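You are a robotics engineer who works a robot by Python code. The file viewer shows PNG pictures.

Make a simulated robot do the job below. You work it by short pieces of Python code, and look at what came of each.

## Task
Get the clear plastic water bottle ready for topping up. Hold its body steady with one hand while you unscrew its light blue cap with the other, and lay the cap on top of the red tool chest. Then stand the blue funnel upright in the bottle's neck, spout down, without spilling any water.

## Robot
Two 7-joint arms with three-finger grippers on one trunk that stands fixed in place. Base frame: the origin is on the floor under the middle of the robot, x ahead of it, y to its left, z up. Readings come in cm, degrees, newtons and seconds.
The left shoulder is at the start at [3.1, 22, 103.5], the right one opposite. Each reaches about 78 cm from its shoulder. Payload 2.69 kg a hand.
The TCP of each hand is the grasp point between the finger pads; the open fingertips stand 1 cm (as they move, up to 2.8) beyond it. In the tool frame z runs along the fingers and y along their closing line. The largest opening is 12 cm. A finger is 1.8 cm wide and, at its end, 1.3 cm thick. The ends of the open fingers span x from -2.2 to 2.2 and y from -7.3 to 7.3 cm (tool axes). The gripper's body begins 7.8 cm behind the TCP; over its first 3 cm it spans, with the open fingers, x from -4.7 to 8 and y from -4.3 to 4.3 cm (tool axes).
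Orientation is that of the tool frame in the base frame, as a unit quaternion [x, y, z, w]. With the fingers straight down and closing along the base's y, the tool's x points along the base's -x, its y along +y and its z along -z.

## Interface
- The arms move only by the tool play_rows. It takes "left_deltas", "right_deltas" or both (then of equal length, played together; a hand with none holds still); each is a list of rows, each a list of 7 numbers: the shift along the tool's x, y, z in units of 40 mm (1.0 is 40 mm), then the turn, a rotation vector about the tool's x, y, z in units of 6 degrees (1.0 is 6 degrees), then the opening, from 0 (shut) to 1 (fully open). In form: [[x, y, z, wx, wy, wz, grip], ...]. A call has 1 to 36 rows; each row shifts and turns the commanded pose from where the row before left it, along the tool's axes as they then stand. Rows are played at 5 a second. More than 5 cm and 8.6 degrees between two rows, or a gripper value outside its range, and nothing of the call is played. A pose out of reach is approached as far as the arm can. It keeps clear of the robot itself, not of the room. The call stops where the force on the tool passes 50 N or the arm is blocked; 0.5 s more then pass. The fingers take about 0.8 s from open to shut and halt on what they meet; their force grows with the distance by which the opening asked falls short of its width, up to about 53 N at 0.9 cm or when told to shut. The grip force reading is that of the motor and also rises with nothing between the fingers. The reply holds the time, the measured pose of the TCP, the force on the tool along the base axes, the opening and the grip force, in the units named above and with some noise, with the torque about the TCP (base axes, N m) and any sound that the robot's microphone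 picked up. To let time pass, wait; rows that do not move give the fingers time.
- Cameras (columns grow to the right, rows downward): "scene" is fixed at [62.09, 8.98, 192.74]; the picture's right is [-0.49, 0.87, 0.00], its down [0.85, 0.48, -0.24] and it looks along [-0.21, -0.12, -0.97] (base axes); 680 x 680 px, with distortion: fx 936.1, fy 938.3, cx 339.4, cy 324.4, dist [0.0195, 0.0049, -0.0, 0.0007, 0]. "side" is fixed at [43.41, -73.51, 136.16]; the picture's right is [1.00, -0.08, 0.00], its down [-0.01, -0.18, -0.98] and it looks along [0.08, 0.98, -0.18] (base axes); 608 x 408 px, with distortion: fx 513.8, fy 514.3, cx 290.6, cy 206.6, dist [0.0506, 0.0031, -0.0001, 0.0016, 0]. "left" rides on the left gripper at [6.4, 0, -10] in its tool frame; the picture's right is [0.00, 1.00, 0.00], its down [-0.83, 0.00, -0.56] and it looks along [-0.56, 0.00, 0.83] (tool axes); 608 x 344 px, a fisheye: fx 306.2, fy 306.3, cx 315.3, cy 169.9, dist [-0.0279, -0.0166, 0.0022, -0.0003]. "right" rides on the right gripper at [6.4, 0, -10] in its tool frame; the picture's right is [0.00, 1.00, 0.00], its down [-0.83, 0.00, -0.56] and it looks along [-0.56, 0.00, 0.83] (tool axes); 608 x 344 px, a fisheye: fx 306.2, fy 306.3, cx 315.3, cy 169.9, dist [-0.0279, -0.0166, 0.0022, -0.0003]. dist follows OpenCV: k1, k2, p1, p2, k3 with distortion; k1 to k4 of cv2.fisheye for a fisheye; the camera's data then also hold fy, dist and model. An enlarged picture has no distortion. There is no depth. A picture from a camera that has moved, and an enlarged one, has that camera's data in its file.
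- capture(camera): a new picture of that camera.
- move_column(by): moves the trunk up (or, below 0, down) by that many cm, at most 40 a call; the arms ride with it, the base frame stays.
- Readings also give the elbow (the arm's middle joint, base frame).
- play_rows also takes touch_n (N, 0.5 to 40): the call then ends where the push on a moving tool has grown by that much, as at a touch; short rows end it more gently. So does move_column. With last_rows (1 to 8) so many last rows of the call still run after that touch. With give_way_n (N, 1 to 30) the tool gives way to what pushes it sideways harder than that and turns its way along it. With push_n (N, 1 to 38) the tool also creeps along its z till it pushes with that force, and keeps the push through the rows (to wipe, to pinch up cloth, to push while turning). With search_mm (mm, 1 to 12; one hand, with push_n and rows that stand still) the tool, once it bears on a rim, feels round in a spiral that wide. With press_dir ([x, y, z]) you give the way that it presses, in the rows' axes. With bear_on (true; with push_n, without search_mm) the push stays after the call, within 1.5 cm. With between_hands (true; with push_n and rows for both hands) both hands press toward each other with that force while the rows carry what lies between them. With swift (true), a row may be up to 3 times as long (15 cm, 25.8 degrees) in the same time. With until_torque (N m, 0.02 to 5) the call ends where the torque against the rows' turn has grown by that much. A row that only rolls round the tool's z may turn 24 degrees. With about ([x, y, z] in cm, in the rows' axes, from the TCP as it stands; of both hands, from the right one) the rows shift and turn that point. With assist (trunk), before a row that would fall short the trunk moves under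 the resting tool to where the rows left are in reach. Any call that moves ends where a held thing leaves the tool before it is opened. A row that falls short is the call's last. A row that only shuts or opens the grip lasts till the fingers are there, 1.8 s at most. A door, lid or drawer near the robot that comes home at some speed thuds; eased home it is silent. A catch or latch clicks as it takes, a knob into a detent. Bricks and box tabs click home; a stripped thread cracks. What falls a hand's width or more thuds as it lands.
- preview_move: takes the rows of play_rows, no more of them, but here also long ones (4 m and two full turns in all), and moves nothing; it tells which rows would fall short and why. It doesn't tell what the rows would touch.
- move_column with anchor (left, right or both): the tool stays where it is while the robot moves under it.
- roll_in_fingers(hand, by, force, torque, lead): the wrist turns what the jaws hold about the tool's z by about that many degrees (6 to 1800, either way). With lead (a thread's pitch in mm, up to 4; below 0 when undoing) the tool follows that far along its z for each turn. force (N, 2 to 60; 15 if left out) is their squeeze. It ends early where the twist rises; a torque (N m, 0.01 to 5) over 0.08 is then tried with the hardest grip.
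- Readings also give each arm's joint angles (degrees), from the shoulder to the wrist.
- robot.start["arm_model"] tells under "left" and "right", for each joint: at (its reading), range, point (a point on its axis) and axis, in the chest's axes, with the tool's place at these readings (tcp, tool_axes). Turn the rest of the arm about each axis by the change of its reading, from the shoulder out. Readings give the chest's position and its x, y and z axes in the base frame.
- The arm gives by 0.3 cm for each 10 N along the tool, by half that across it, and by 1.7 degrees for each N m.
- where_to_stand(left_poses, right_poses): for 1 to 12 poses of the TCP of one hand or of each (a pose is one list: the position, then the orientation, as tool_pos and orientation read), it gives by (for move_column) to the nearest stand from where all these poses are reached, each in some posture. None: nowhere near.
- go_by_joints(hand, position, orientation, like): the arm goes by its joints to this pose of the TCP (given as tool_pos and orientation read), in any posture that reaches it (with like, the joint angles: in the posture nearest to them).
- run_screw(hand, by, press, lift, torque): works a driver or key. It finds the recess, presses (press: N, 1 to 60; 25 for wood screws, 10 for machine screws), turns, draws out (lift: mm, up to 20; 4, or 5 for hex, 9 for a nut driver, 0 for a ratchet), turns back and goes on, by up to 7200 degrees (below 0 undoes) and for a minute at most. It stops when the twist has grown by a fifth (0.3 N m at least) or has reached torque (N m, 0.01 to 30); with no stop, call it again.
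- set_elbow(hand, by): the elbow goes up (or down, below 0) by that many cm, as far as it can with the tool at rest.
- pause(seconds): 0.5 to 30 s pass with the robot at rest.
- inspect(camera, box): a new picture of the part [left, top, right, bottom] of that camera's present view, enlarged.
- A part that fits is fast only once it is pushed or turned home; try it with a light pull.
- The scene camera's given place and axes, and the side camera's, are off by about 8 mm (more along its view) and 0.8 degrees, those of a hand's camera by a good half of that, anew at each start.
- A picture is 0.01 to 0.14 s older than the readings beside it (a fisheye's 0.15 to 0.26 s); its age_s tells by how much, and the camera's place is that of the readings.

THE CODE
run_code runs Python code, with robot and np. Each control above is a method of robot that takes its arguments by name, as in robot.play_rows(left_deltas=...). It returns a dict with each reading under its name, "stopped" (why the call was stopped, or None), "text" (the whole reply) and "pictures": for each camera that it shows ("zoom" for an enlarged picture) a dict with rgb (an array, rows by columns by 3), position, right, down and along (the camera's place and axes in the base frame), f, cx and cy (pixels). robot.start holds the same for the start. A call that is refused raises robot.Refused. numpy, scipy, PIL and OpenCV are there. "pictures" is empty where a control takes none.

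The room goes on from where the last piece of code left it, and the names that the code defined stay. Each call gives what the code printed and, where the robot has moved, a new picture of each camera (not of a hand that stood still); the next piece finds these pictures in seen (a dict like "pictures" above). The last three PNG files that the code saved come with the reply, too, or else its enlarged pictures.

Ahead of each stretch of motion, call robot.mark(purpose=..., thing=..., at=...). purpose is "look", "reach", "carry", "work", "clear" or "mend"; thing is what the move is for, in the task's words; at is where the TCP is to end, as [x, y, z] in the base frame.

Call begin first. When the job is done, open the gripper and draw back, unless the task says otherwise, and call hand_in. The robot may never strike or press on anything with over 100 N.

Request:
begin()

```text
The code runs in /workdir/runs/start0.
time: 0.0
left_tool_pos: [33.85, 22.1, 114.6]
left_orientation: [0.0, 1.0, 0.0, 0.0]
left_force: [-0.6, 0.3, -0.2]
left_wrist_torque: [0.02, -0.03, -0.01]
left_finger_gap: 11.99
left_finger_force: 0.1
left_joint angles: [169.6, 38.3, 66.8, 85.1, -44.3, -112.0, 46.0]
left_elbow: [15.69, 38.33, 124.82]
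right_tool_pos: [34.46, -22.12, 113.72]
right_orientation: [0.0, 1.0, 0.0, 0.001]
right_force: [0.3, 0.0, 0.1]
right_wrist_torque: [-0.03, -0.02, 0.02]
right_finger_gap: 12.0
right_finger_force: 0.0
right_joint angles: [169.6, 38.0, 64.8, 85.5, -44.4, -110.2, 44.9]
right_elbow: [15.69, -37.76, 124.68]
trunk travel left (down, up): [-39.9, 3.9]
chest position: [1.09, -0.03, 103.98]
chest axes: [[0.9531, 0.0, -0.3027], [0.0, 1.0, 0.0], [0.3027, 0.0, 0.9531]]
at 0 s; pictures: scene, right, left, side
```

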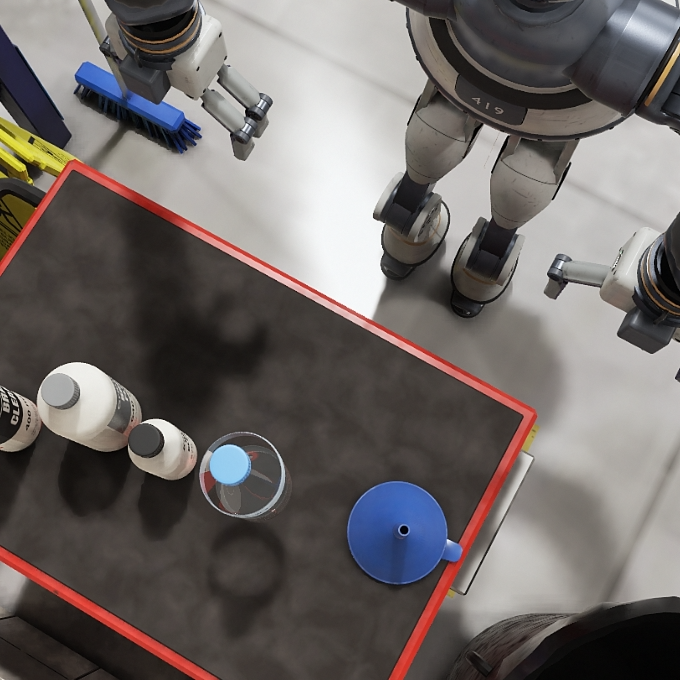

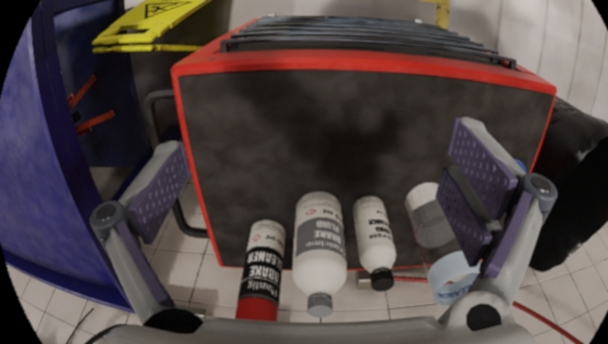

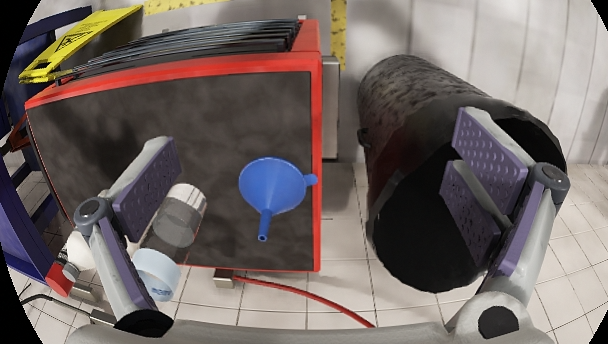

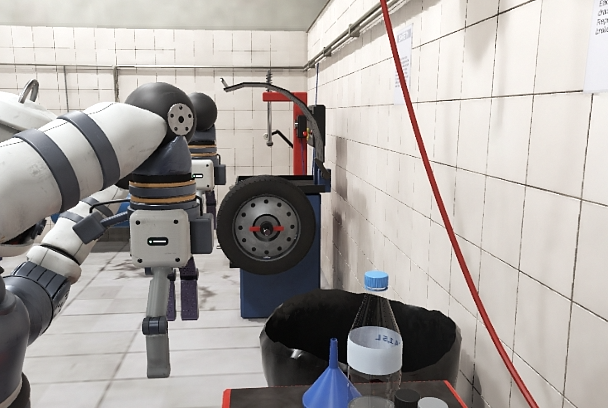

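```python
import json
s=robot.start
print(s.keys())
print(json.dumps(s['arm_model'],default=lambda o:np.array(o).tolist()))
for k,p in s['pictures'].items():
    print(k,{kk:(np.round(v,4).tolist() if isinstance(v,(np.ndarray,list)) else v) for kk,v in p.items() if kk!='rgb'})
z1=robot.inspect(camera='side',box=[280,250,440,408])
z2=robot.inspect(camera='scene',box=[170,400,330,560])
z3=robot.inspect(camera='scene',box=[330,455,490,615])
for z in (z1,z2,z3):
    print(z['text'])
    print({kk:(np.round(v,4).tolist() if isinstance(v,(np.ndarray,list)) else v) for kk,v in z['pictures']['zoom'].items() if kk!='rgb'}, z['pictures']['zoom']['rgb'].shape)
```

```text
dict_keys(['stopped', 'text', 'time', 'left_tool_pos', 'left_orientation', 'left_force', 'left_wrist_torque', 'left_finger_gap', 'left_finger_force', 'left_joint angles', 'left_elbow', 'right_tool_pos', 'right_orientation', 'right_force', 'right_wrist_torque', 'right_finger_gap', 'right_finger_force', 'right_joint angles', 'right_elbow', 'trunk travel left (down, up)', 'chest position', 'chest axes', 'pictures', 'arm_model'])
{"left": {"at": [169.6, 38.32, 66.81, 85.08, -44.34, -112.04, 45.99], "range": [[-66.0, 170.0], [-23.0, 147.0], [-147.0, 147.0], [2.0, 144.0], [-164.0, 164.0], [-115.0, 115.0], [-172.0, 172.0]], "point": [[2.0, 15.42, 0.0], [2.0, 22.02, 0.0], [3.24, 27.44, 6.74], [7.51, 38.04, 23.86], [12.1, 34.24, 30.68], [21.25, 22.08, 40.8], [22.92, 22.07, 35.56]], "axis": [[0.0, -1.0, 0.0], [-0.9836, 0.0, 0.1806], [-0.1417, -0.6201, -0.7716], [0.86, 0.3089, -0.4061], [-0.5005, 0.6653, -0.5539], [-0.6844, -0.6959, -0.2176], [-0.3036, 0.0007, 0.9528]], "slides": [false, false, false, false, false, false, false], "tcp": [27.94, 22.06, 19.8], "tool_axes": [[-0.9528, -0.0015, -0.3036], [-0.0013, 1.0, -0.0011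], [0.3036, -0.0007, -0.9528]]}, "right": {"at": [169.6, 38.02, 64.81, 85.53, -44.4, -110.2, 44.92], "range": [[-66.0, 170.0], [-23.0, 147.0], [-147.0, 147.0], [2.0, 144.0], [-164.0, 164.0], [-115.0, 115.0], [-172.0, 172.0]], "point": [[2.0, -15.42, 0.0], [2.0, -22.02, 0.0], [3.24, -27.4, 6.77], [7.61, -37.94, 23.9], [12.45, -34.14, 30.54], [22.11, -22.02, 40.24], [23.78, -22.02, 34.99]], "axis": [[0.0, -1.0, 0.0], [0.9836, 0.0, -0.1806], [0.1422, -0.6159, 0.7749], [-0.8427, 0.3353, 0.4212], [0.5288, 0.6627, 0.5303], [0.673, -0.7081, 0.2138], [0.3028, 0.0, -0.9531]], "slides": [false, false, false, false, false, false, false], "tcp": [28.79, -22.02, 19.23], "tool_axes": [[-0.9531, 0.0, -0.3028], [0.0, 1.0, 0.0], [0.3028, 0.0, -0.9531]]}}
scene {'position': [62.09, 8.98, 192.74], 'right': [-0.4906, 0.8714, 0.0], 'down': [0.8458, 0.4762, -0.2405], 'along': [-0.2096, -0.118, -0.9706], 'f': 936.1, 'cx': 339.4, 'cy': 324.4, 'fy': 938.3, 'dist': [0.0195, 0.0049, -0.0, 0.0007, 0.0], 'model': 'radial', 'age_s': 0.045}
right {'position': [27.97, -22.04, 123.74], 'right': [-0.0056, 1.0, 0.0019], 'down': [0.8312, 0.0037, 0.556], 'along': [0.556, 0.0047, -0.8312], 'f': 306.2, 'cx': 315.3, 'cy': 169.9, 'fy': 306.3, 'dist': [-0.0279, -0.0166, 0.0022, -0.0003], 'model': 'fisheye', 'age_s': 0.205}
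left {'position': [27.35, 22.03, 124.37], 'right': [0.0042, 1.0, -0.0], 'down': [0.831, -0.0035, 0.5562], 'along': [0.5562, -0.0024, -0.8311], 'f': 306.2, 'cx': 315.3, 'cy': 169.9, 'fy': 306.3, 'dist': [-0.0279, -0.0166, 0.0022, -0.0003], 'model': 'fisheye', 'age_s': 0.17}
side {'position': [43.41, -73.51, 136.16], 'right': [0.9965, -0.0835, 0.0], 'down': [-0.0148, -0.1763, -0.9842], 'along': [0.0822, 0.9808, -0.1769], 'f': 513.8, 'cx': 290.6, 'cy': 206.6, 'fy': 514.3, 'dist': [0.0506, 0.0031, -0.0001, 0.0016, 0.0], 'model': 'radial', 'age_s': 0.022}
2.62 times; it has an f, cx and cy of its own
{'position': [43.41, -73.51, 136.16], 'right': [0.9965, -0.0835, 0.0], 'down': [-0.0148, -0.1763, -0.9842], 'along': [0.0822, 0.9808, -0.1769], 'f': 1343.9, 'cx': 123.6, 'cy': -112.8, 'age_s': 0.022} (410, 608, 3)
4.25 times; it has an f, cx and cy of its own
{'position': [62.09, 8.98, 192.74], 'right': [-0.4906, 0.8714, 0.0], 'down': [0.8458, 0.4762, -0.2405], 'along': [-0.2096, -0.118, -0.9706], 'f': 3981.6, 'cx': 720.1, 'cy': -319.7, 'age_s': 0.045} (680, 680, 3)
4.25 times; it has an f, cx and cy of its own
{'position': [62.09, 8.98, 192.74], 'right': [-0.4906, 0.8714, 0.0], 'down': [0.8458, 0.4762, -0.2405], 'along': [-0.2096, -0.118, -0.9706], 'f': 3981.6, 'cx': 40.1, 'cy': -552.1, 'age_s': 0.045} (680, 680, 3)
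at 0 s; pictures: 002_zoom.png, 003_zoom.png, 004_zoom.png
```

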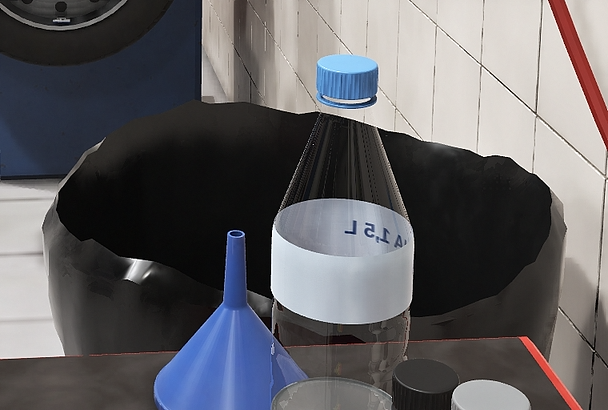

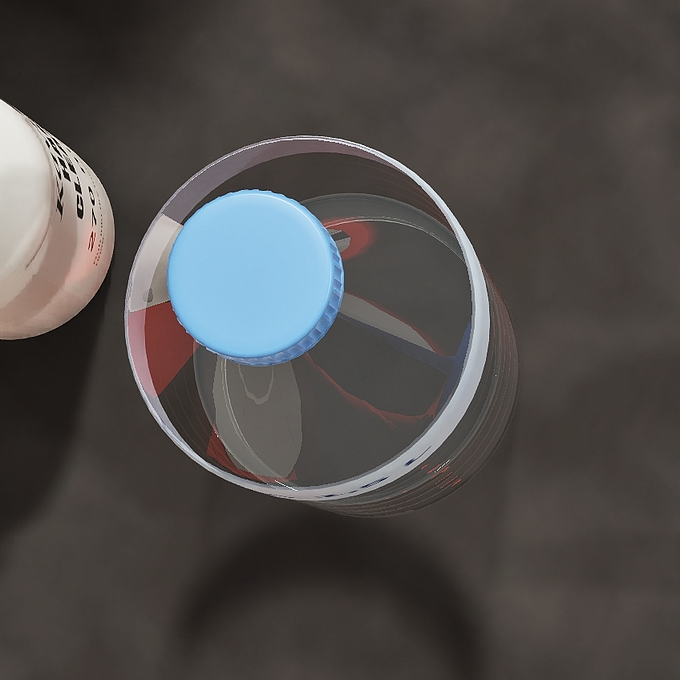

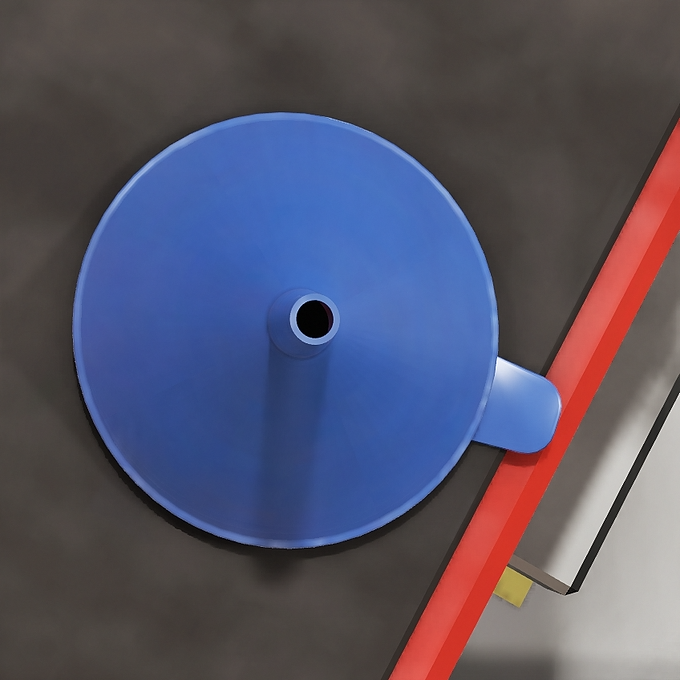

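```python
Z={'side1':z1['pictures']['zoom'],'sc_b':z2['pictures']['zoom'],'sc_f':z3['pictures']['zoom']}
Z['l_f']=robot.inspect(camera='left',box=[220,140,340,255])['pictures']['zoom']
Z['l_b']=robot.inspect(camera='left',box=[100,170,240,315])['pictures']['zoom']
Z['r_b']=robot.inspect(camera='right',box=[370,170,510,315])['pictures']['zoom']
for k in ('l_f','l_b','r_b'):
    print({kk:(np.round(v,4).tolist() if isinstance(v,(np.ndarray,list)) else v) for kk,v in Z[k].items() if kk!='rgb'}, Z[k]['rgb'].shape)
```

```text
{'position': [27.35, 22.03, 124.37], 'right': [0.0042, 1.0, -0.0], 'down': [0.831, -0.0035, 0.5562], 'along': [0.5562, -0.0024, -0.8311], 'f': 1461.7, 'cx': 486.3, 'cy': 160.8, 'age_s': 0.17} (608, 608, 3)
{'position': [27.35, 22.03, 124.37], 'right': [0.0042, 1.0, -0.0], 'down': [0.831, -0.0035, 0.5562], 'along': [0.5562, -0.0024, -0.8311], 'f': 821.8, 'cx': 814.5, 'cy': 29.2, 'age_s': 0.17} (608, 608, 3)
{'position': [27.97, -22.04, 123.74], 'right': [-0.0056, 1.0, 0.0019], 'down': [0.8312, 0.0037, 0.556], 'along': [0.556, 0.0047, -0.8312], 'f': 910.9, 'cx': -164.6, 'cy': 15.9, 'age_s': 0.205} (608, 608, 3)
at 0 s; pictures: 005_zoom.png, 006_zoom.png, 007_zoom.png
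```

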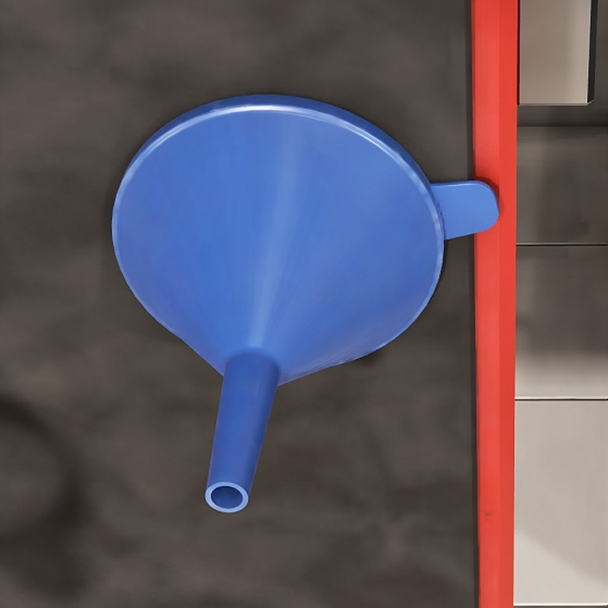

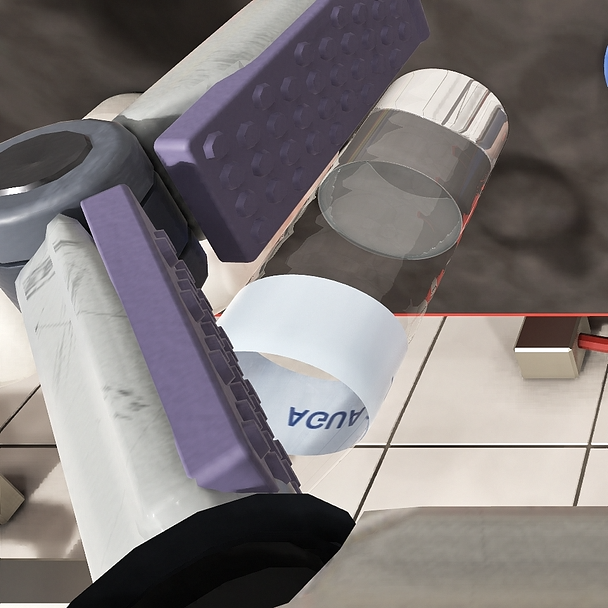

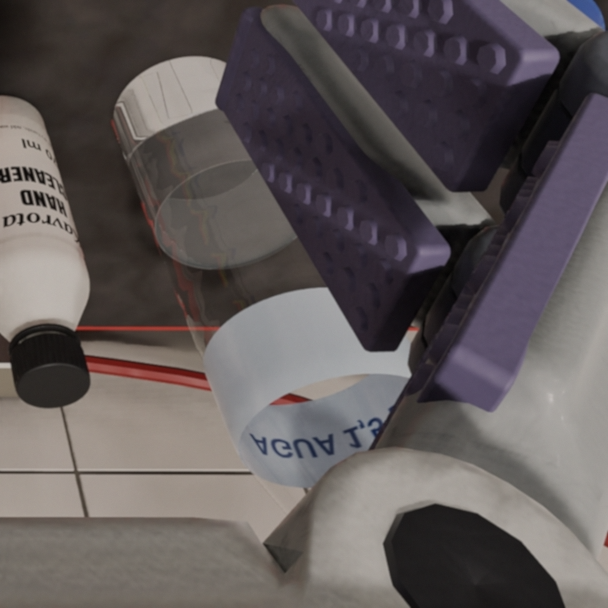

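```python
import cv2
from scipy.spatial.transform import Rotation as Rot
from scipy.optimize import least_squares
from PIL import Image, ImageDraw
np.set_printoptions(precision=2,suppress=True,linewidth=160)
P0=robot.start['pictures']
def camR(p): return np.array([p['right'],p['down'],p['along']],float).T
def Kof(p): return np.array([[p['f'],0,p['cx']],[0,p.get('fy',p['f']),p['cy']],[0,0,1.]])
def ray(p,u,v):
    K=Kof(p); pt=np.array([[[u,v]]],float)
    if p.get('model')=='fisheye': n=cv2.fisheye.undistortPoints(pt,K,np.array(p['dist'],float))[0,0]
    elif p.get('model')=='radial': n=cv2.undistortPoints(pt,K,np.array(p['dist'],float))[0,0]
    else: n=np.array([(u-p['cx'])/p['f'],(v-p['cy'])/p['f']])
    d=camR(p)@np.array([n[0],n[1],1.]); return np.array(p['position'],float),d/np.linalg.norm(d)
def proj(p,X):
    X=np.atleast_2d(np.array(X,float)); c=(X-np.array(p['position']))@camR(p); K=Kof(p)
    if p.get('model')=='fisheye': return cv2.fisheye.projectPoints(c[None],np.zeros(3),np.zeros(3),K,np.array(p['dist'],float))[0][0]
    if p.get('model')=='radial': return cv2.projectPoints(c,np.zeros(3),np.zeros(3),K,np.array(p['dist'],float))[0][:,0]
    return np.c_[c[:,0]/c[:,2]*p['f']+p['cx'],c[:,1]/c[:,2]*p['f']+p['cy']]
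def tri(*obs):
    A=np.zeros((3,3));b=np.zeros(3);rs=[ray(*o) for o in obs]
    for o,d in rs:
        M=np.eye(3)-np.outer(d,d);A+=M;b+=M@o
    X=np.linalg.solve(A,b)
    return X,[round(float(np.linalg.norm(np.cross(X-o,d))),2) for o,d in rs]
def onz(p,u,v,z):
    o,d=ray(p,u,v);return o+d*(z-o[2])/d[2]
print('cap top',tri((Z['side1'],347,63),(Z['sc_b'],251,274)))
print('spout tip',tri((Z['side1'],235.5,233.5),(Z['sc_f'],315,319),(Z['l_f'],227,497)))
print('spout tip',tri((Z['side1'],235.5,233.5),(Z['sc_f'],315,319)),tri((Z['sc_f'],315,319),(Z['l_f'],227,497)))
print('corner near left',tri((P0['scene'],537,413),(P0['left'],321,52),(P0['right'],556,88)))
print('corner near right',tri((P0['scene'],73,160),(P0['left'],25,103),(P0['right'],172,67)))
print('corner far left',tri((Z['side1'],527,337),(P0['left'],320,271)))
```

```text
cap top (array([ 60.89,  -3.03, 113.4 ]), [0.85, 0.85])
spout tip (array([57.64, 13.93, 95.71]), [0.95, 1.23, 0.75])
spout tip (array([57.51, 13.16, 96.12]), [0.95, 0.95]) (array([56.79, 14.1 , 96.42]), [0.78, 0.78])
corner near left (array([36.63, 21.94, 82.15]), [0.83, 1.01, 1.08])
corner near right (array([ 37.09, -43.5 ,  82.25]), [1.2, 0.73, 0.52])
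corner far left (array([83.8 , 22.88, 81.62]), [0.12, 0.12])
at 0 s; pictures: none, as the robot has not moved
```

```python
AM=robot.start['arm_model']
def fk(hand,q,chest=None,full=False):
    m=AM[hand]; R=np.eye(3); t=np.zeros(3); pts=[]
    for i in range(7):
        a=np.array(m['axis'][i],float);a/=np.linalg.norm(a);p=np.array(m['point'][i],float)
        pts.append(R@p+t)
        Ri=Rot.from_rotvec(a*np.radians(q[i]-m['at'][i])).as_matrix()
        t=R@(p-Ri@p)+t;R=R@Ri
    cp,cR=chest if chest is not None else CH
    pos=cp+cR@(R@np.array(m['tcp'])+t); Rt=cR@R@np.array(m['tool_axes']).T
    if full: return pos,Rt,[cp+cR@p for p in pts]
    return pos,Rt
def chest_of(r): return np.array(r['chest position'],float),np.array(r['chest axes'],float).T
CH=chest_of(robot.start)
for h in('left','right'):
    p,R,pts=fk(h,robot.start[h+'_joint angles'],full=True);print(p,R,np.array(pts))
for x,y in[(61,-3),(57,-5),(52,-6),(50,-8),(48,-6),(46,-5),(44,-4),(43,-3)]:
    r=robot.where_to_stand(right_poses=[[x,y,113.5,0,1,0,0],[x,y,118,0,1,0,0]]);print(x,y,r['text'])
```

```text
[ 33.71  22.   114.38] [[-1. -0.  0.]
 [-0.  1. -0.]
 [-0. -0. -1.]] [[  3.    15.39 103.37]
 [  3.    21.99 103.37]
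 [  6.22  27.41 109.42]
 [ 15.47  38.   124.45]
 [ 21.91  34.2  129.56]
 [ 33.69  22.03 136.42]
 [ 33.7   22.02 130.93]]
[ 34.36 -22.05 113.6 ] [[-1. -0.  0.]
 [-0.  1. -0.]
 [-0. -0. -1.]] [[  3.   -15.45 103.37]
 [  3.   -22.05 103.37]
 [  6.23 -27.43 109.45]
 [ 15.58 -37.96 124.46]
 [ 22.2  -34.16 129.32]
 [ 34.35 -22.05 135.65]
 [ 34.35 -22.05 130.14]]
61 -3 by: None
57 -5 by: None
52 -6 by: None
50 -8 by: None
48 -6 by: None
46 -5 by: None
44 -4 by: None
43 -3 by: None
at 0 s; pictures: scene, side
```

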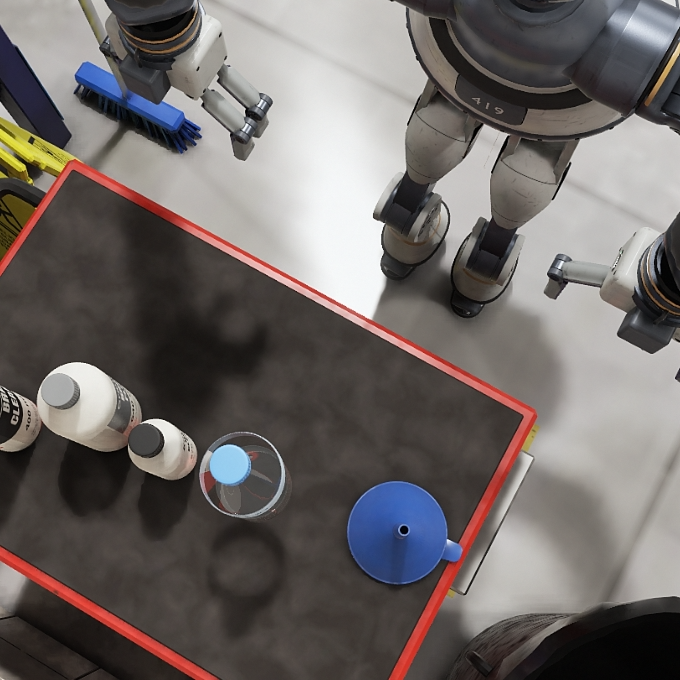

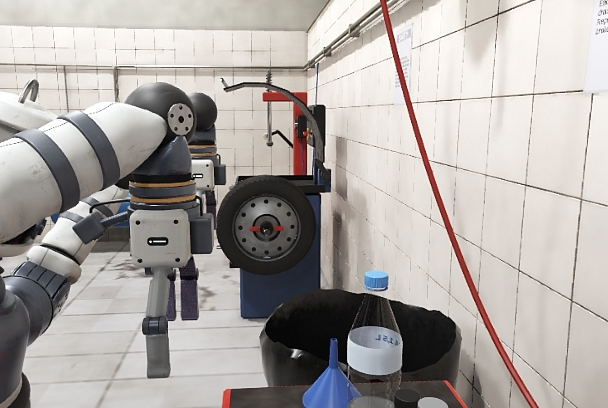

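```python
import time
t0=time.time()
for z in (113.5,116.5):
  for x in (41,43,45):
    print(z,x,[ (y,robot.where_to_stand(right_poses=[[x,y,z,0,1,0,0]])['text']) for y in (-22,-16,-10,-4)])
print(time.time()-t0)
r=robot.where_to_stand(right_poses=[[41,-20,113,0,1,0,0]]);print(r)
```

```text
113.5 41 [(-22, 'by: 0.0'), (-16, 'by: 0.0'), (-10, 'by: 0.0'), (-4, 'by: 0.0')]
113.5 43 [(-22, 'by: 0.0'), (-16, 'by: 0.0'), (-10, 'by: 0.0'), (-4, 'by: None')]
113.5 45 [(-22, 'by: 0.0'), (-16, 'by: 0.0'), (-10, 'by: None'), (-4, 'by: None')]
116.5 41 [(-22, 'by: 0.0'), (-16, 'by: 0.0'), (-10, 'by: 0.0'), (-4, 'by: None')]
116.5 43 [(-22, 'by: 0.0'), (-16, 'by: 0.0'), (-10, 'by: None'), (-4, 'by: None')]
116.5 45 [(-22, 'by: None'), (-16, 'by: None'), (-10, 'by: None'), (-4, 'by: None')]
3.1493470668792725
{'stopped': None, 'text': 'by: 0.0', 'by': 0.0, 'pictures': {}}
at 0 s; pictures: scene, side
```

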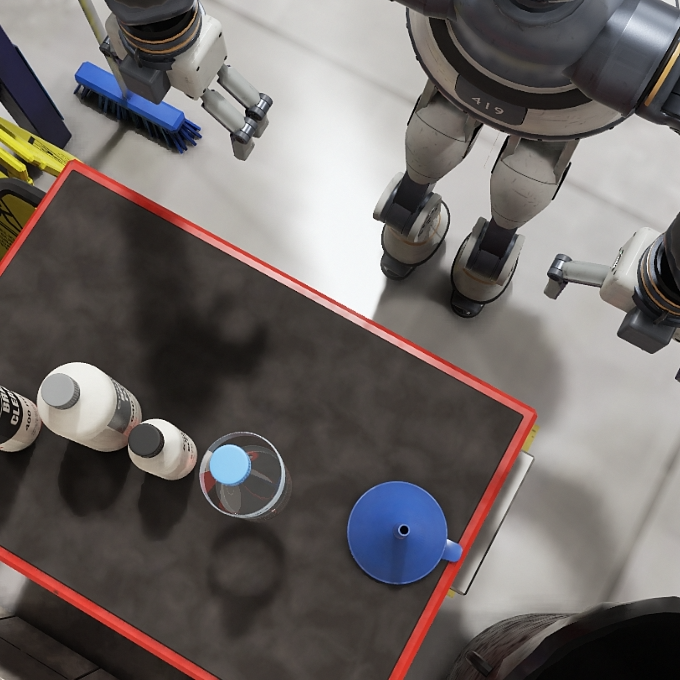

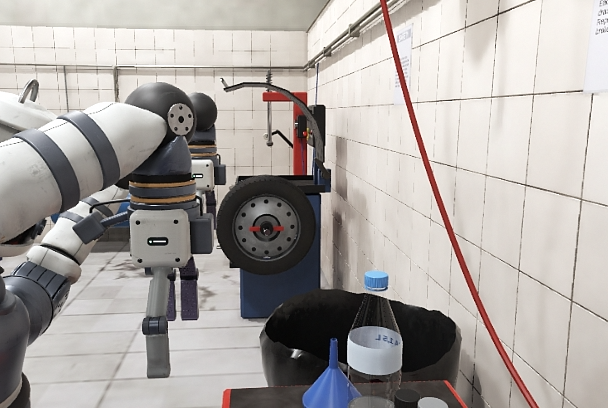

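```python
def zoom(cam,box): return robot.inspect(camera=cam,box=[int(b) for b in box])['pictures']['zoom']
def zc(cam,u,v,h=55):
    W,H={'scene':(680,680),'side':(608,408)}.get(cam,(608,344))
    u=min(max(u,h),W-h);v=min(max(v,h),H-h)
    return zoom(cam,[u-h,v-h,u+h,v+h])
Z['side_h']=zoom('side',[60,190,260,390])
Z['sc_rh']=zoom('scene',[190,60,310,180])
Z['sc_lh']=zoom('scene',[500,235,680,435])
for k in ('side_h','sc_rh','sc_lh'): print(k,Z[k]['f'],Z[k]['cx'],Z[k]['cy'],Z[k]['rgb'].shape)
```

```text
side_h 1059.1 571.2 34.1 (410, 608, 3)
sc_rh 5307.9 846.7 1494.5 (680, 680, 3)
sc_lh 3193.7 -512.7 303.8 (680, 680, 3)
at 0 s; pictures: 043_zoom.png, 044_zoom.png, 045_zoom.png
```

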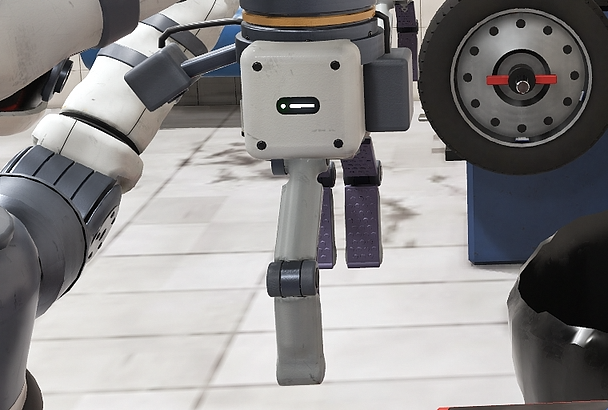

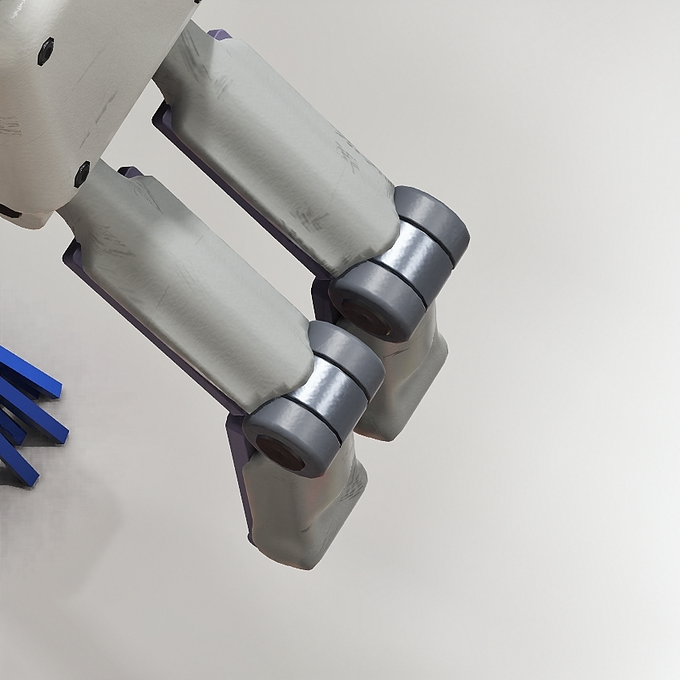

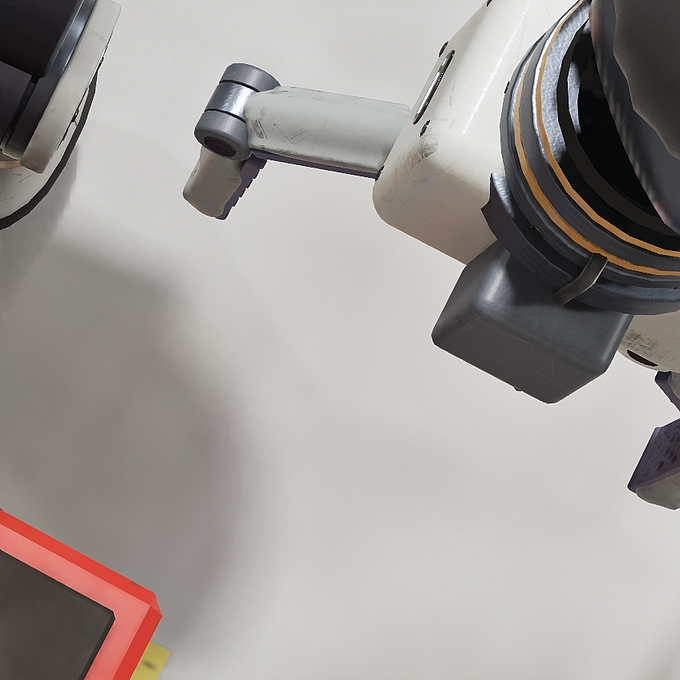

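```python
Z['l_th']=zoom('left',[85,125,215,255])
Z['l_2f']=zoom('left',[415,95,555,275])
Z['side_b']=zoom('side',[335,262,420,340])
for k in ('l_th','l_2f','side_b'): print(k,Z[k]['f'],Z[k]['cx'],Z[k]['cy'],Z[k]['rgb'].shape)
```

```text
l_th 907.2 917.5 220.9 (608, 608, 3)
l_2f 739.6 -232.8 247.3 (608, 608, 3)
side_b 2709.2 -152.0 -290.4 (410, 608, 3)
at 0 s; pictures: 046_zoom.png, 047_zoom.png, 048_zoom.png
```

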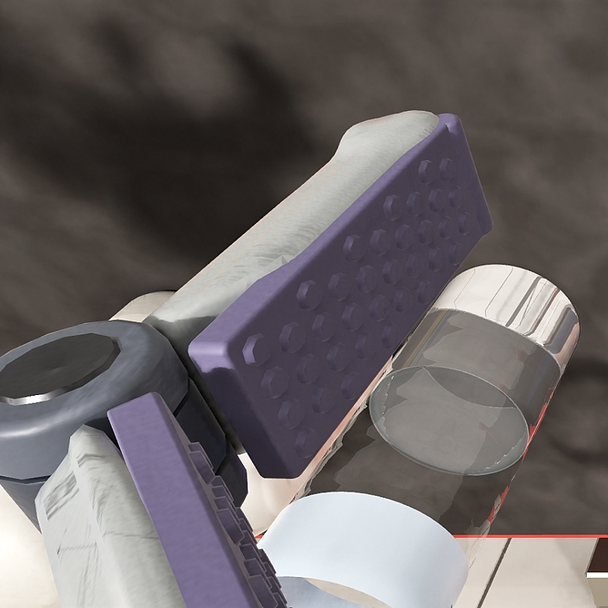

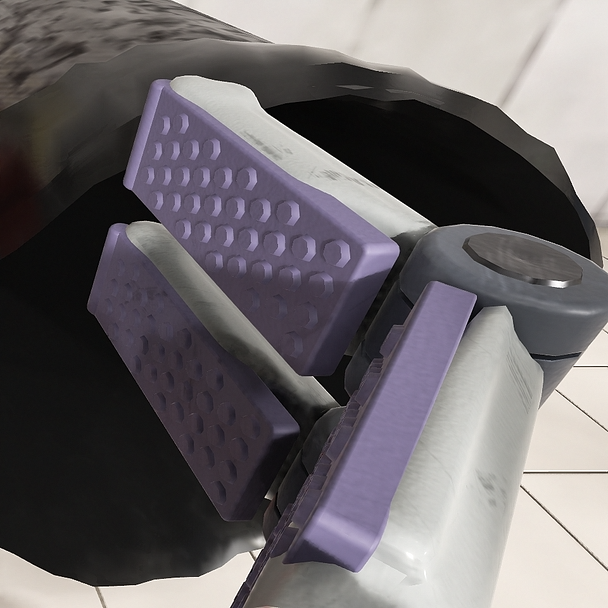

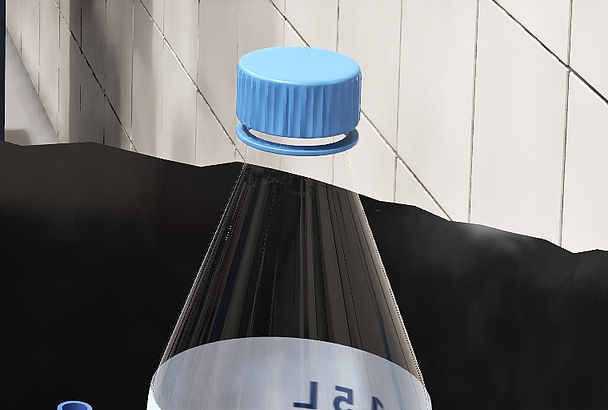

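```python
Z['r_th']=zoom('right',[95,130,225,260])
Z['r_2f']=zoom('right',[410,105,550,285])
def mosaic(keys,name,cols=3,size=None):
    ims=[Z[k]['rgb'] for k in keys]
    ims=[im[(im.shape[0]-400)//2:(im.shape[0]-400)//2+400,(im.shape[1]-400)//2:(im.shape[1]-400)//2+400] for im in ims]
    while len(ims)%cols: ims.append(np.zeros_like(ims[0]))
    M=np.vstack([np.hstack(ims[i:i+cols]) for i in range(0,len(ims),cols)])
    Image.fromarray(M.astype(np.uint8)).save(name)
    return {k:((Z[k]['rgb'].shape[1]-400)//2-400*(i%cols),(Z[k]['rgb'].shape[0]-400)//2-400*(i//cols)) for i,k in enumerate(keys)}
Z['c1s']=zc('scene',533,413);Z['c1l']=zc('left',318,55,50);Z['c1r']=zc('right',552,90,40)
Z['c2s']=zc('scene',73,163);Z['c2l']=zc('left',35,103,30);Z['c2r']=zc('right',175,70,50)
off1=mosaic(['c1s','c1l','c1r','c2s','c2l','c2r'],'m1.png')
Image.fromarray(Z['r_th']['rgb']).save('a.png');Image.fromarray(Z['r_2f']['rgb']).save('b.png')
print(off1)
```

```text
{'c1s': (140, 140), 'c1l': (-296, 104), 'c1r': (-696, 104), 'c2s': (140, -260), 'c2l': (-296, -296), 'c2r': (-696, -296)}
at 0 s; pictures: m1.png, a.png, b.png
```

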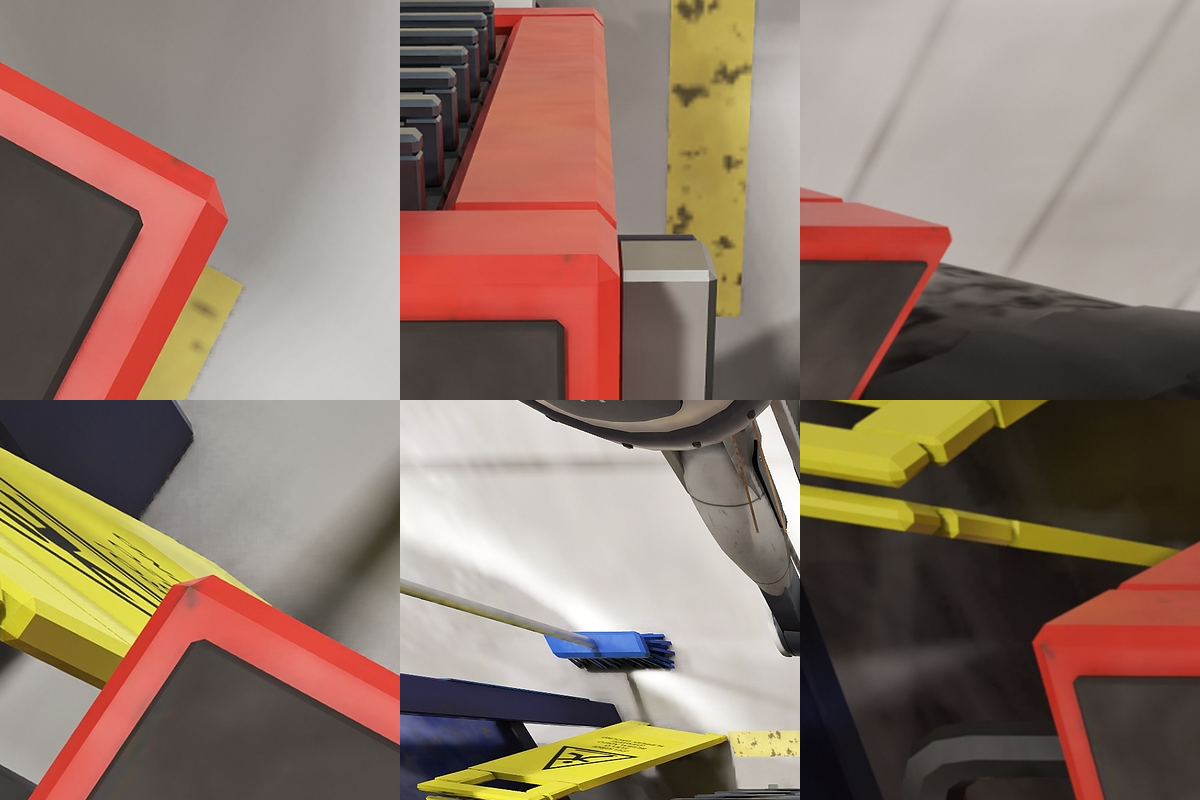

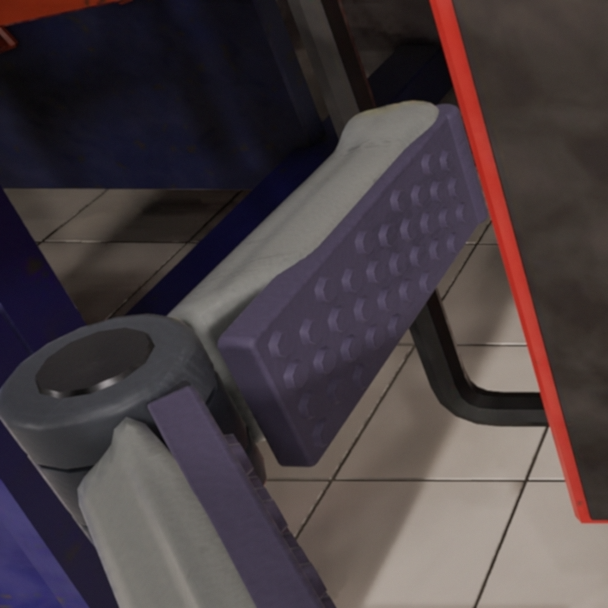

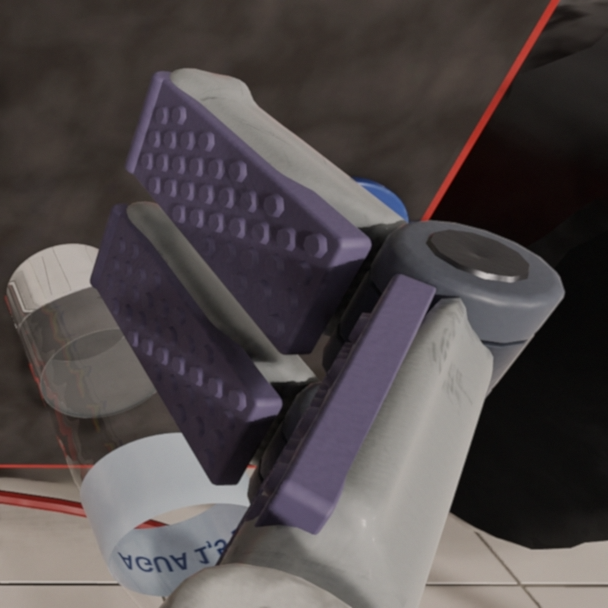

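```python
def pose_of(r,h): return np.array(r[h+'_tool_pos'],float),Rot.from_quat(r[h+'_orientation']).as_matrix()
a_=np.arctan2(0.556,0.8312)
MOUNT=(np.array([6.4,0,-10.]),np.array([[0,1,0],[-np.cos(a_),0,-np.sin(a_)],[-np.sin(a_),0,np.cos(a_)]]).T)
CAMS=['scene','side','left','right']
COR={c:np.zeros(6) for c in CAMS}
def tag(p,cam,r):
    p=dict(p);p['cam']=cam
    if cam in('left','right'): p['tool']=pose_of(r,cam)
    return p
def campose(p,cor=None):
    cor=(cor or COR)[p['cam']]
    if 'tool' in p:
        tp,tR=p['tool'];o=tp+tR@MOUNT[0];R=tR@MOUNT[1]
    else:
        o=np.array(p['position'],float);U,_,Vt=np.linalg.svd(camR(p));R=U@Vt
    return o+R@cor[:3],R@Rot.from_rotvec(np.radians(cor[3:])).as_matrix()
def C(p):
    o,R=campose(p);q=dict(p);q.update(position=o,right=R[:,0],down=R[:,1],along=R[:,2]);return q
def camdir(p,u,v):
    q=dict(p);q.update(position=[0,0,0],right=[1,0,0],down=[0,1,0],along=[0,0,1]);return ray(q,u,v)[1]
S=robot.start
camof=lambda k:'side' if k.startswith('side') else 'scene' if k.startswith('sc') or k.endswith('s') else 'left' if k.startswith('l_') or k.endswith('l') else 'right'
for k in Z: Z[k]=tag(Z[k],camof(k),S)
P0={k:tag(p,k,S) for k,p in S['pictures'].items()}
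def T(r,h,x): p,R=pose_of(r,h);return p+R@np.array(x,float)
OBS=[]  # (picture,u,v,point name or xyz, sigma cm)
def ob(p,u,v,X,s=0.08): OBS.append((p,camdir(p,u,v),X,s))
for k,h,pts in[('l_th','left',[((459,115),(.9,-6,1)),((494,228),(-.9,-6,1))]),
   ('l_2f','left',[((154,79),(2.2,6,1)),((122,186),(.4,6,1)),((111,223),(-.4,6,1)),((86,310),(-2.2,6,1))]),
   ('r_th','right',[((456,105),(.9,-6,1)),((491,220),(-.9,-6,1))]),
   ('r_2f','right',[((154,71),(2.2,6,1)),((125,171),(.4,6,1)),((114,204),(-.4,6,1)),((90,284),(-2.2,6,1))])]:
    for uv,x in pts: ob(Z[k],*uv,T(S,h,x),0.06)
ob(Z['side_h'],301,385,T(S,'right',(0,-7.2,.9)),0.15)
ob(Z['side_h'],364,267,T(S,'left',(-1.3,6,1)),0.12)
ob(Z['sc_rh'],311,571,T(S,'right',(-2.2,7.3,.8)),0.15)
ob(Z['sc_rh'],389,442,T(S,'right',(.4,7.3,.8)),0.15)
ob(Z['sc_lh'],222,220,T(S,'left',(-.9,-6,1)),0.15)
def obm(k,u,v,X,s=0.1,off=None):
    o=(off or off1)[k];ob(Z[k],u+o[0],v+o[1],X,s)
obm('c1s',141,217,'m1');obm('c1l',562,324,'m1');obm('c1r',927,263,'m1')
obm('c2s',198,641,'m2');obm('c2r',1075,679,'m2')
ob(Z['side_b'],299,64,'cap');ob(Z['sc_b'],251,274,'cap')
ob(Z['side1'],235.5,233.5,'tip');ob(Z['sc_f'],315,319,'tip');ob(Z['l_f'],227,497,'tip')
PTS={'m1':np.array([38,21,82.]),'m2':np.array([38,-42,82.]),'cap':np.array([61,-3,113.]),'tip':np.array([57,14,96.])}
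EXTRA=[lambda X:(X['m1'][2]-X['m2'][2])/0.03]
def bundle(verbose=True):
    names=list(PTS)
    def un(x): return {c:x[6*i:6*i+6] for i,c in enumerate(CAMS)},{n:x[24+3*i:27+3*i] for i,n in enumerate(names)}
    def f(x,det=False):
        cor,X=un(x);res=[];dd=[]
        for p,d,n,s in OBS:
            o,R=campose(p,cor);W=X[n] if isinstance(n,str) else n(X) if callable(n) else n
            e=np.cross(R@d,W-o);res+=list(e/s);dd.append((p['cam'],n if isinstance(n,str) else '-',round(float(np.linalg.norm(e)),2)))
        for c in CAMS:
            sg=np.array([.6,.6,1.2,.6,.6,.6]) if c in('scene','side') else np.array([.35,.35,.6,.35,.35,.35])
            res+=list(cor[c]/sg)
        for e in EXTRA: res+=list(np.atleast_1d(e(X)))
        return dd if det else np.array(res)
    x0=np.r_[np.concatenate([COR[c] for c in CAMS]),np.concatenate([PTS[n] for n in names])]
    r=least_squares(f,x0);cor,X=un(r.x);COR.update(cor);PTS.update(X)
    sd=np.sqrt(np.diag(np.linalg.pinv(r.jac.T@r.jac)));_,SD=un(sd)
    if verbose:
        for c in CAMS:print(c,COR[c])
        for n in names:print(n,PTS[n],'+-',SD[n])
        print(f(r.x,True))
bundle()
```

```text
scene [ 0.05  1.06 -0.39 -0.23  0.45 -0.5 ]
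side [-3.27 12.57  4.78 12.42  4.12 18.35]
left [ 0.39 -0.86 -0.05 -3.7  -1.28 -0.47]
right [-0.58 -0.82 -0.6  -2.04  1.86  0.41]
m1 [39.27 21.   85.52] +- [0.14 0.14 0.27]
m2 [ 39.03 -40.33  85.51] +- [0.16 0.25 0.27]
cap [ 61.5   -1.76 112.13] +- [0.14 0.14 0.19]
tip [ 56.86  15.01 100.66] +- [0.13 0.11 0.16]
[('left', '-', 0.14), ('left', '-', 0.26), ('left', '-', 0.11), ('left', '-', 0.03), ('left', '-', 0.07), ('left', '-', 0.17), ('right', '-', 0.1), ('right', '-', 0.02), ('right', '-', 0.03), ('right', '-', 0.12), ('right', '-', 0.06), ('right', '-', 0.17), ('side', '-', 1.74), ('side', '-', 2.63), ('scene', '-', 0.26), ('scene', '-', 0.2), ('scene', '-', 0.24), ('scene', 'm1', 0.65), ('left', 'm1', 0.75), ('right', 'm1', 0.4), ('scene', 'm2', 0.24), ('right', 'm2', 0.27), ('side', 'cap', 0.56), ('scene', 'cap', 0.56), ('side', 'tip', 0.89), ('scene', 'tip', 0.84), ('left', 'tip', 1.0)]
at 0 s; pictures: none, as the robot has not moved
```

```python
p,d,n,s=OBS[13];OBS[13]=(p,d,T(S,'right',(-1.3,6,1)),0.1)
for c in CAMS:COR[c]=np.zeros(6)
bundle()
```

```text
scene [ 0.36  0.41 -1.42 -0.71  0.06  0.23]
side [-0.56 -0.17 -0.02 -0.04 -0.13 -0.06]
left [ 0.12 -0.05  0.18  0.31 -0.15  0.21]
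right [-0.14 -0.33 -0.58  0.08  0.29 -0.15]
m1 [38.79 21.56 82.4 ] +- [0.15 0.15 0.31]
m2 [ 38.58 -42.55  82.4 ] +- [0.17 0.29 0.31]
cap [ 61.34  -1.86 113.12] +- [0.14 0.14 0.21]
tip [58.01 14.77 95.37] +- [0.16 0.12 0.21]
[('left', '-', 0.0), ('left', '-', 0.01), ('left', '-', 0.03), ('left', '-', 0.02), ('left', '-', 0.05), ('left', '-', 0.03), ('right', '-', 0.05), ('right', '-', 0.04), ('right', '-', 0.01), ('right', '-', 0.06), ('right', '-', 0.03), ('right', '-', 0.02), ('side', '-', 0.06), ('side', '-', 0.03), ('scene', '-', 0.01), ('scene', '-', 0.03), ('scene', '-', 0.06), ('scene', 'm1', 0.04), ('left', 'm1', 0.03), ('right', 'm1', 0.02), ('scene', 'm2', 0.02), ('right', 'm2', 0.02), ('side', 'cap', 0.01), ('scene', 'cap', 0.01), ('side', 'tip', 0.02), ('scene', 'tip', 0.02), ('left', 'tip', 0.02)]
at 0 s; pictures: none, as the robot has not moved
```

```python
def axis_rz(p,u,v,c):
    o,d=ray(C(p),u,v); t=((c[:2]-o[:2])@d[:2])/(d[:2]@d[:2]);X=o+t*d
    return round(float(np.linalg.norm(X[:2]-c[:2])),2),round(float(X[2]),2)
cp,tp=PTS['cap'],PTS['tip']
print('cap',[axis_rz(Z['side_b'],*uv,cp) for uv in[(237.5,70),(361.5,72),(236,115),(360,118),(236.5,133),(358.5,136),(246,162),(351,166)]])
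print('label',[axis_rz(Z['side1'],*uv,cp) for uv in[(272,227),(414,231),(271,287),(412,294)]])
print('spout',[axis_rz(Z['side1'],*uv,tp) for uv in[(227,234),(244.5,234),(223,302),(247.5,303),(154,384)]])
print('spout l',[axis_rz(Z['l_f'],*uv,tp) for uv in[(205,496),(249,499),(224,366),(279,372)]])
for zz in (82.5,83,83.5):
  for k,uvs in(('sc_f',[(73,332),(285,112),(498,332),(285,549)]),('l_f',[(112,228),(445,232),(265,95)])):
    print(zz,k,[onz(C(Z[k]),*uv,zz)[:2] for uv in uvs])
print('tab',[onz(C(Z['sc_f']),*uv,82.6)[:2] for uv in[(498,356),(472,440),(562,400),(530,453)]])
print('black cap',tri((C(Z['side1']),425,377),(C(P0['scene']),145,440),(C(Z['r_b']),53,383)))
print('grey cap',tri((C(Z['side1']),491,396),(C(P0['scene']),58,391),(C(P0['right']),320,311)))
def circ(c,r,n=90,R=np.eye(3)):
    t=np.linspace(0,2*np.pi,n);return np.array(c)+np.c_[r*np.cos(t),r*np.sin(t),0*t]@R.T
def overlay(p,curves):
    im=Image.fromarray(np.array(p['rgb']).astype(np.uint8));d=ImageDraw.Draw(im)
    for cv in curves:
        for u,v in proj(C(p),cv): d.ellipse([u-.6,v-.6,u+.6,v+.6],fill=(255,255,0))
    return np.array(im)
def hcat(ims,name):
    H=max(i.shape[0] for i in ims);Image.fromarray(np.hstack([np.pad(i,((0,H-i.shape[0]),(0,0),(0,0))) for i in ims]).astype(np.uint8)).save(name)
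cur=[circ([*cp[:2],z],r) for z,r in[(113.1,1.73),(111.5,1.73),(103,4.15),(99.2,4.15),(82.4,4.15)]]+[circ([*tp[:2],z],r,60) for z,r in[(95.4,.6),(90.3,.85),(82.9,5.85)]]
hcat([overlay(Z[k],cur) for k in('l_f','l_b')],'a.png');hcat([overlay(Z[k],cur) for k in('sc_f','sc_b')],'b.png');hcat([overlay(Z[k],cur) for k in('side1','r_b')],'c.png')
```

```text
cap [(1.68, 112.86), (1.74, 113.0), (1.69, 111.54), (1.74, 111.66), (1.66, 111.01), (1.72, 111.13), (1.38, 110.17), (1.54, 110.23)]
label [(4.01, 103.05), (4.06, 103.44), (3.99, 99.31), (4.1, 99.58)]
spout [(0.62, 95.31), (0.62, 95.36), (0.83, 90.13), (0.92, 90.13), (5.72, 83.7)]
spout l [(0.59, 95.48), (0.63, 95.33), (0.86, 90.13), (0.84, 89.96)]
82.5 sc_f [array([60.96,  9.8 ]), array([52.9 , 12.04]), array([55.3 , 19.95]), array([63.17, 17.58])]
82.5 l_f [array([58.03,  8.8 ]), array([58.26, 20.6 ]), array([52.56, 14.71])]
83 sc_f [array([60.96,  9.8 ]), array([52.94, 12.03]), array([55.33, 19.9 ]), array([63.17, 17.55])]
83 l_f [array([57.67,  8.96]), array([57.89, 20.62]), array([52.27, 14.8 ])]
83.5 sc_f [array([60.97,  9.8 ]), array([52.98, 12.02]), array([55.36, 19.86]), array([63.16, 17.51])]
83.5 l_f [array([57.3 ,  9.12]), array([57.52, 20.64]), array([51.97, 14.89])]
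tab [array([55.87, 20.24]), array([58.18, 20.65]), array([56.06, 22.3 ]), array([57.72, 22.19])]
black cap (array([ 63.13, -12.39,  99.79]), [0.09, 0.03, 0.1])
grey cap (array([ 63.14, -21.3 , 103.93]), [0.21, 0.06, 0.23])
at 0 s; pictures: a.png, b.png, c.png
```

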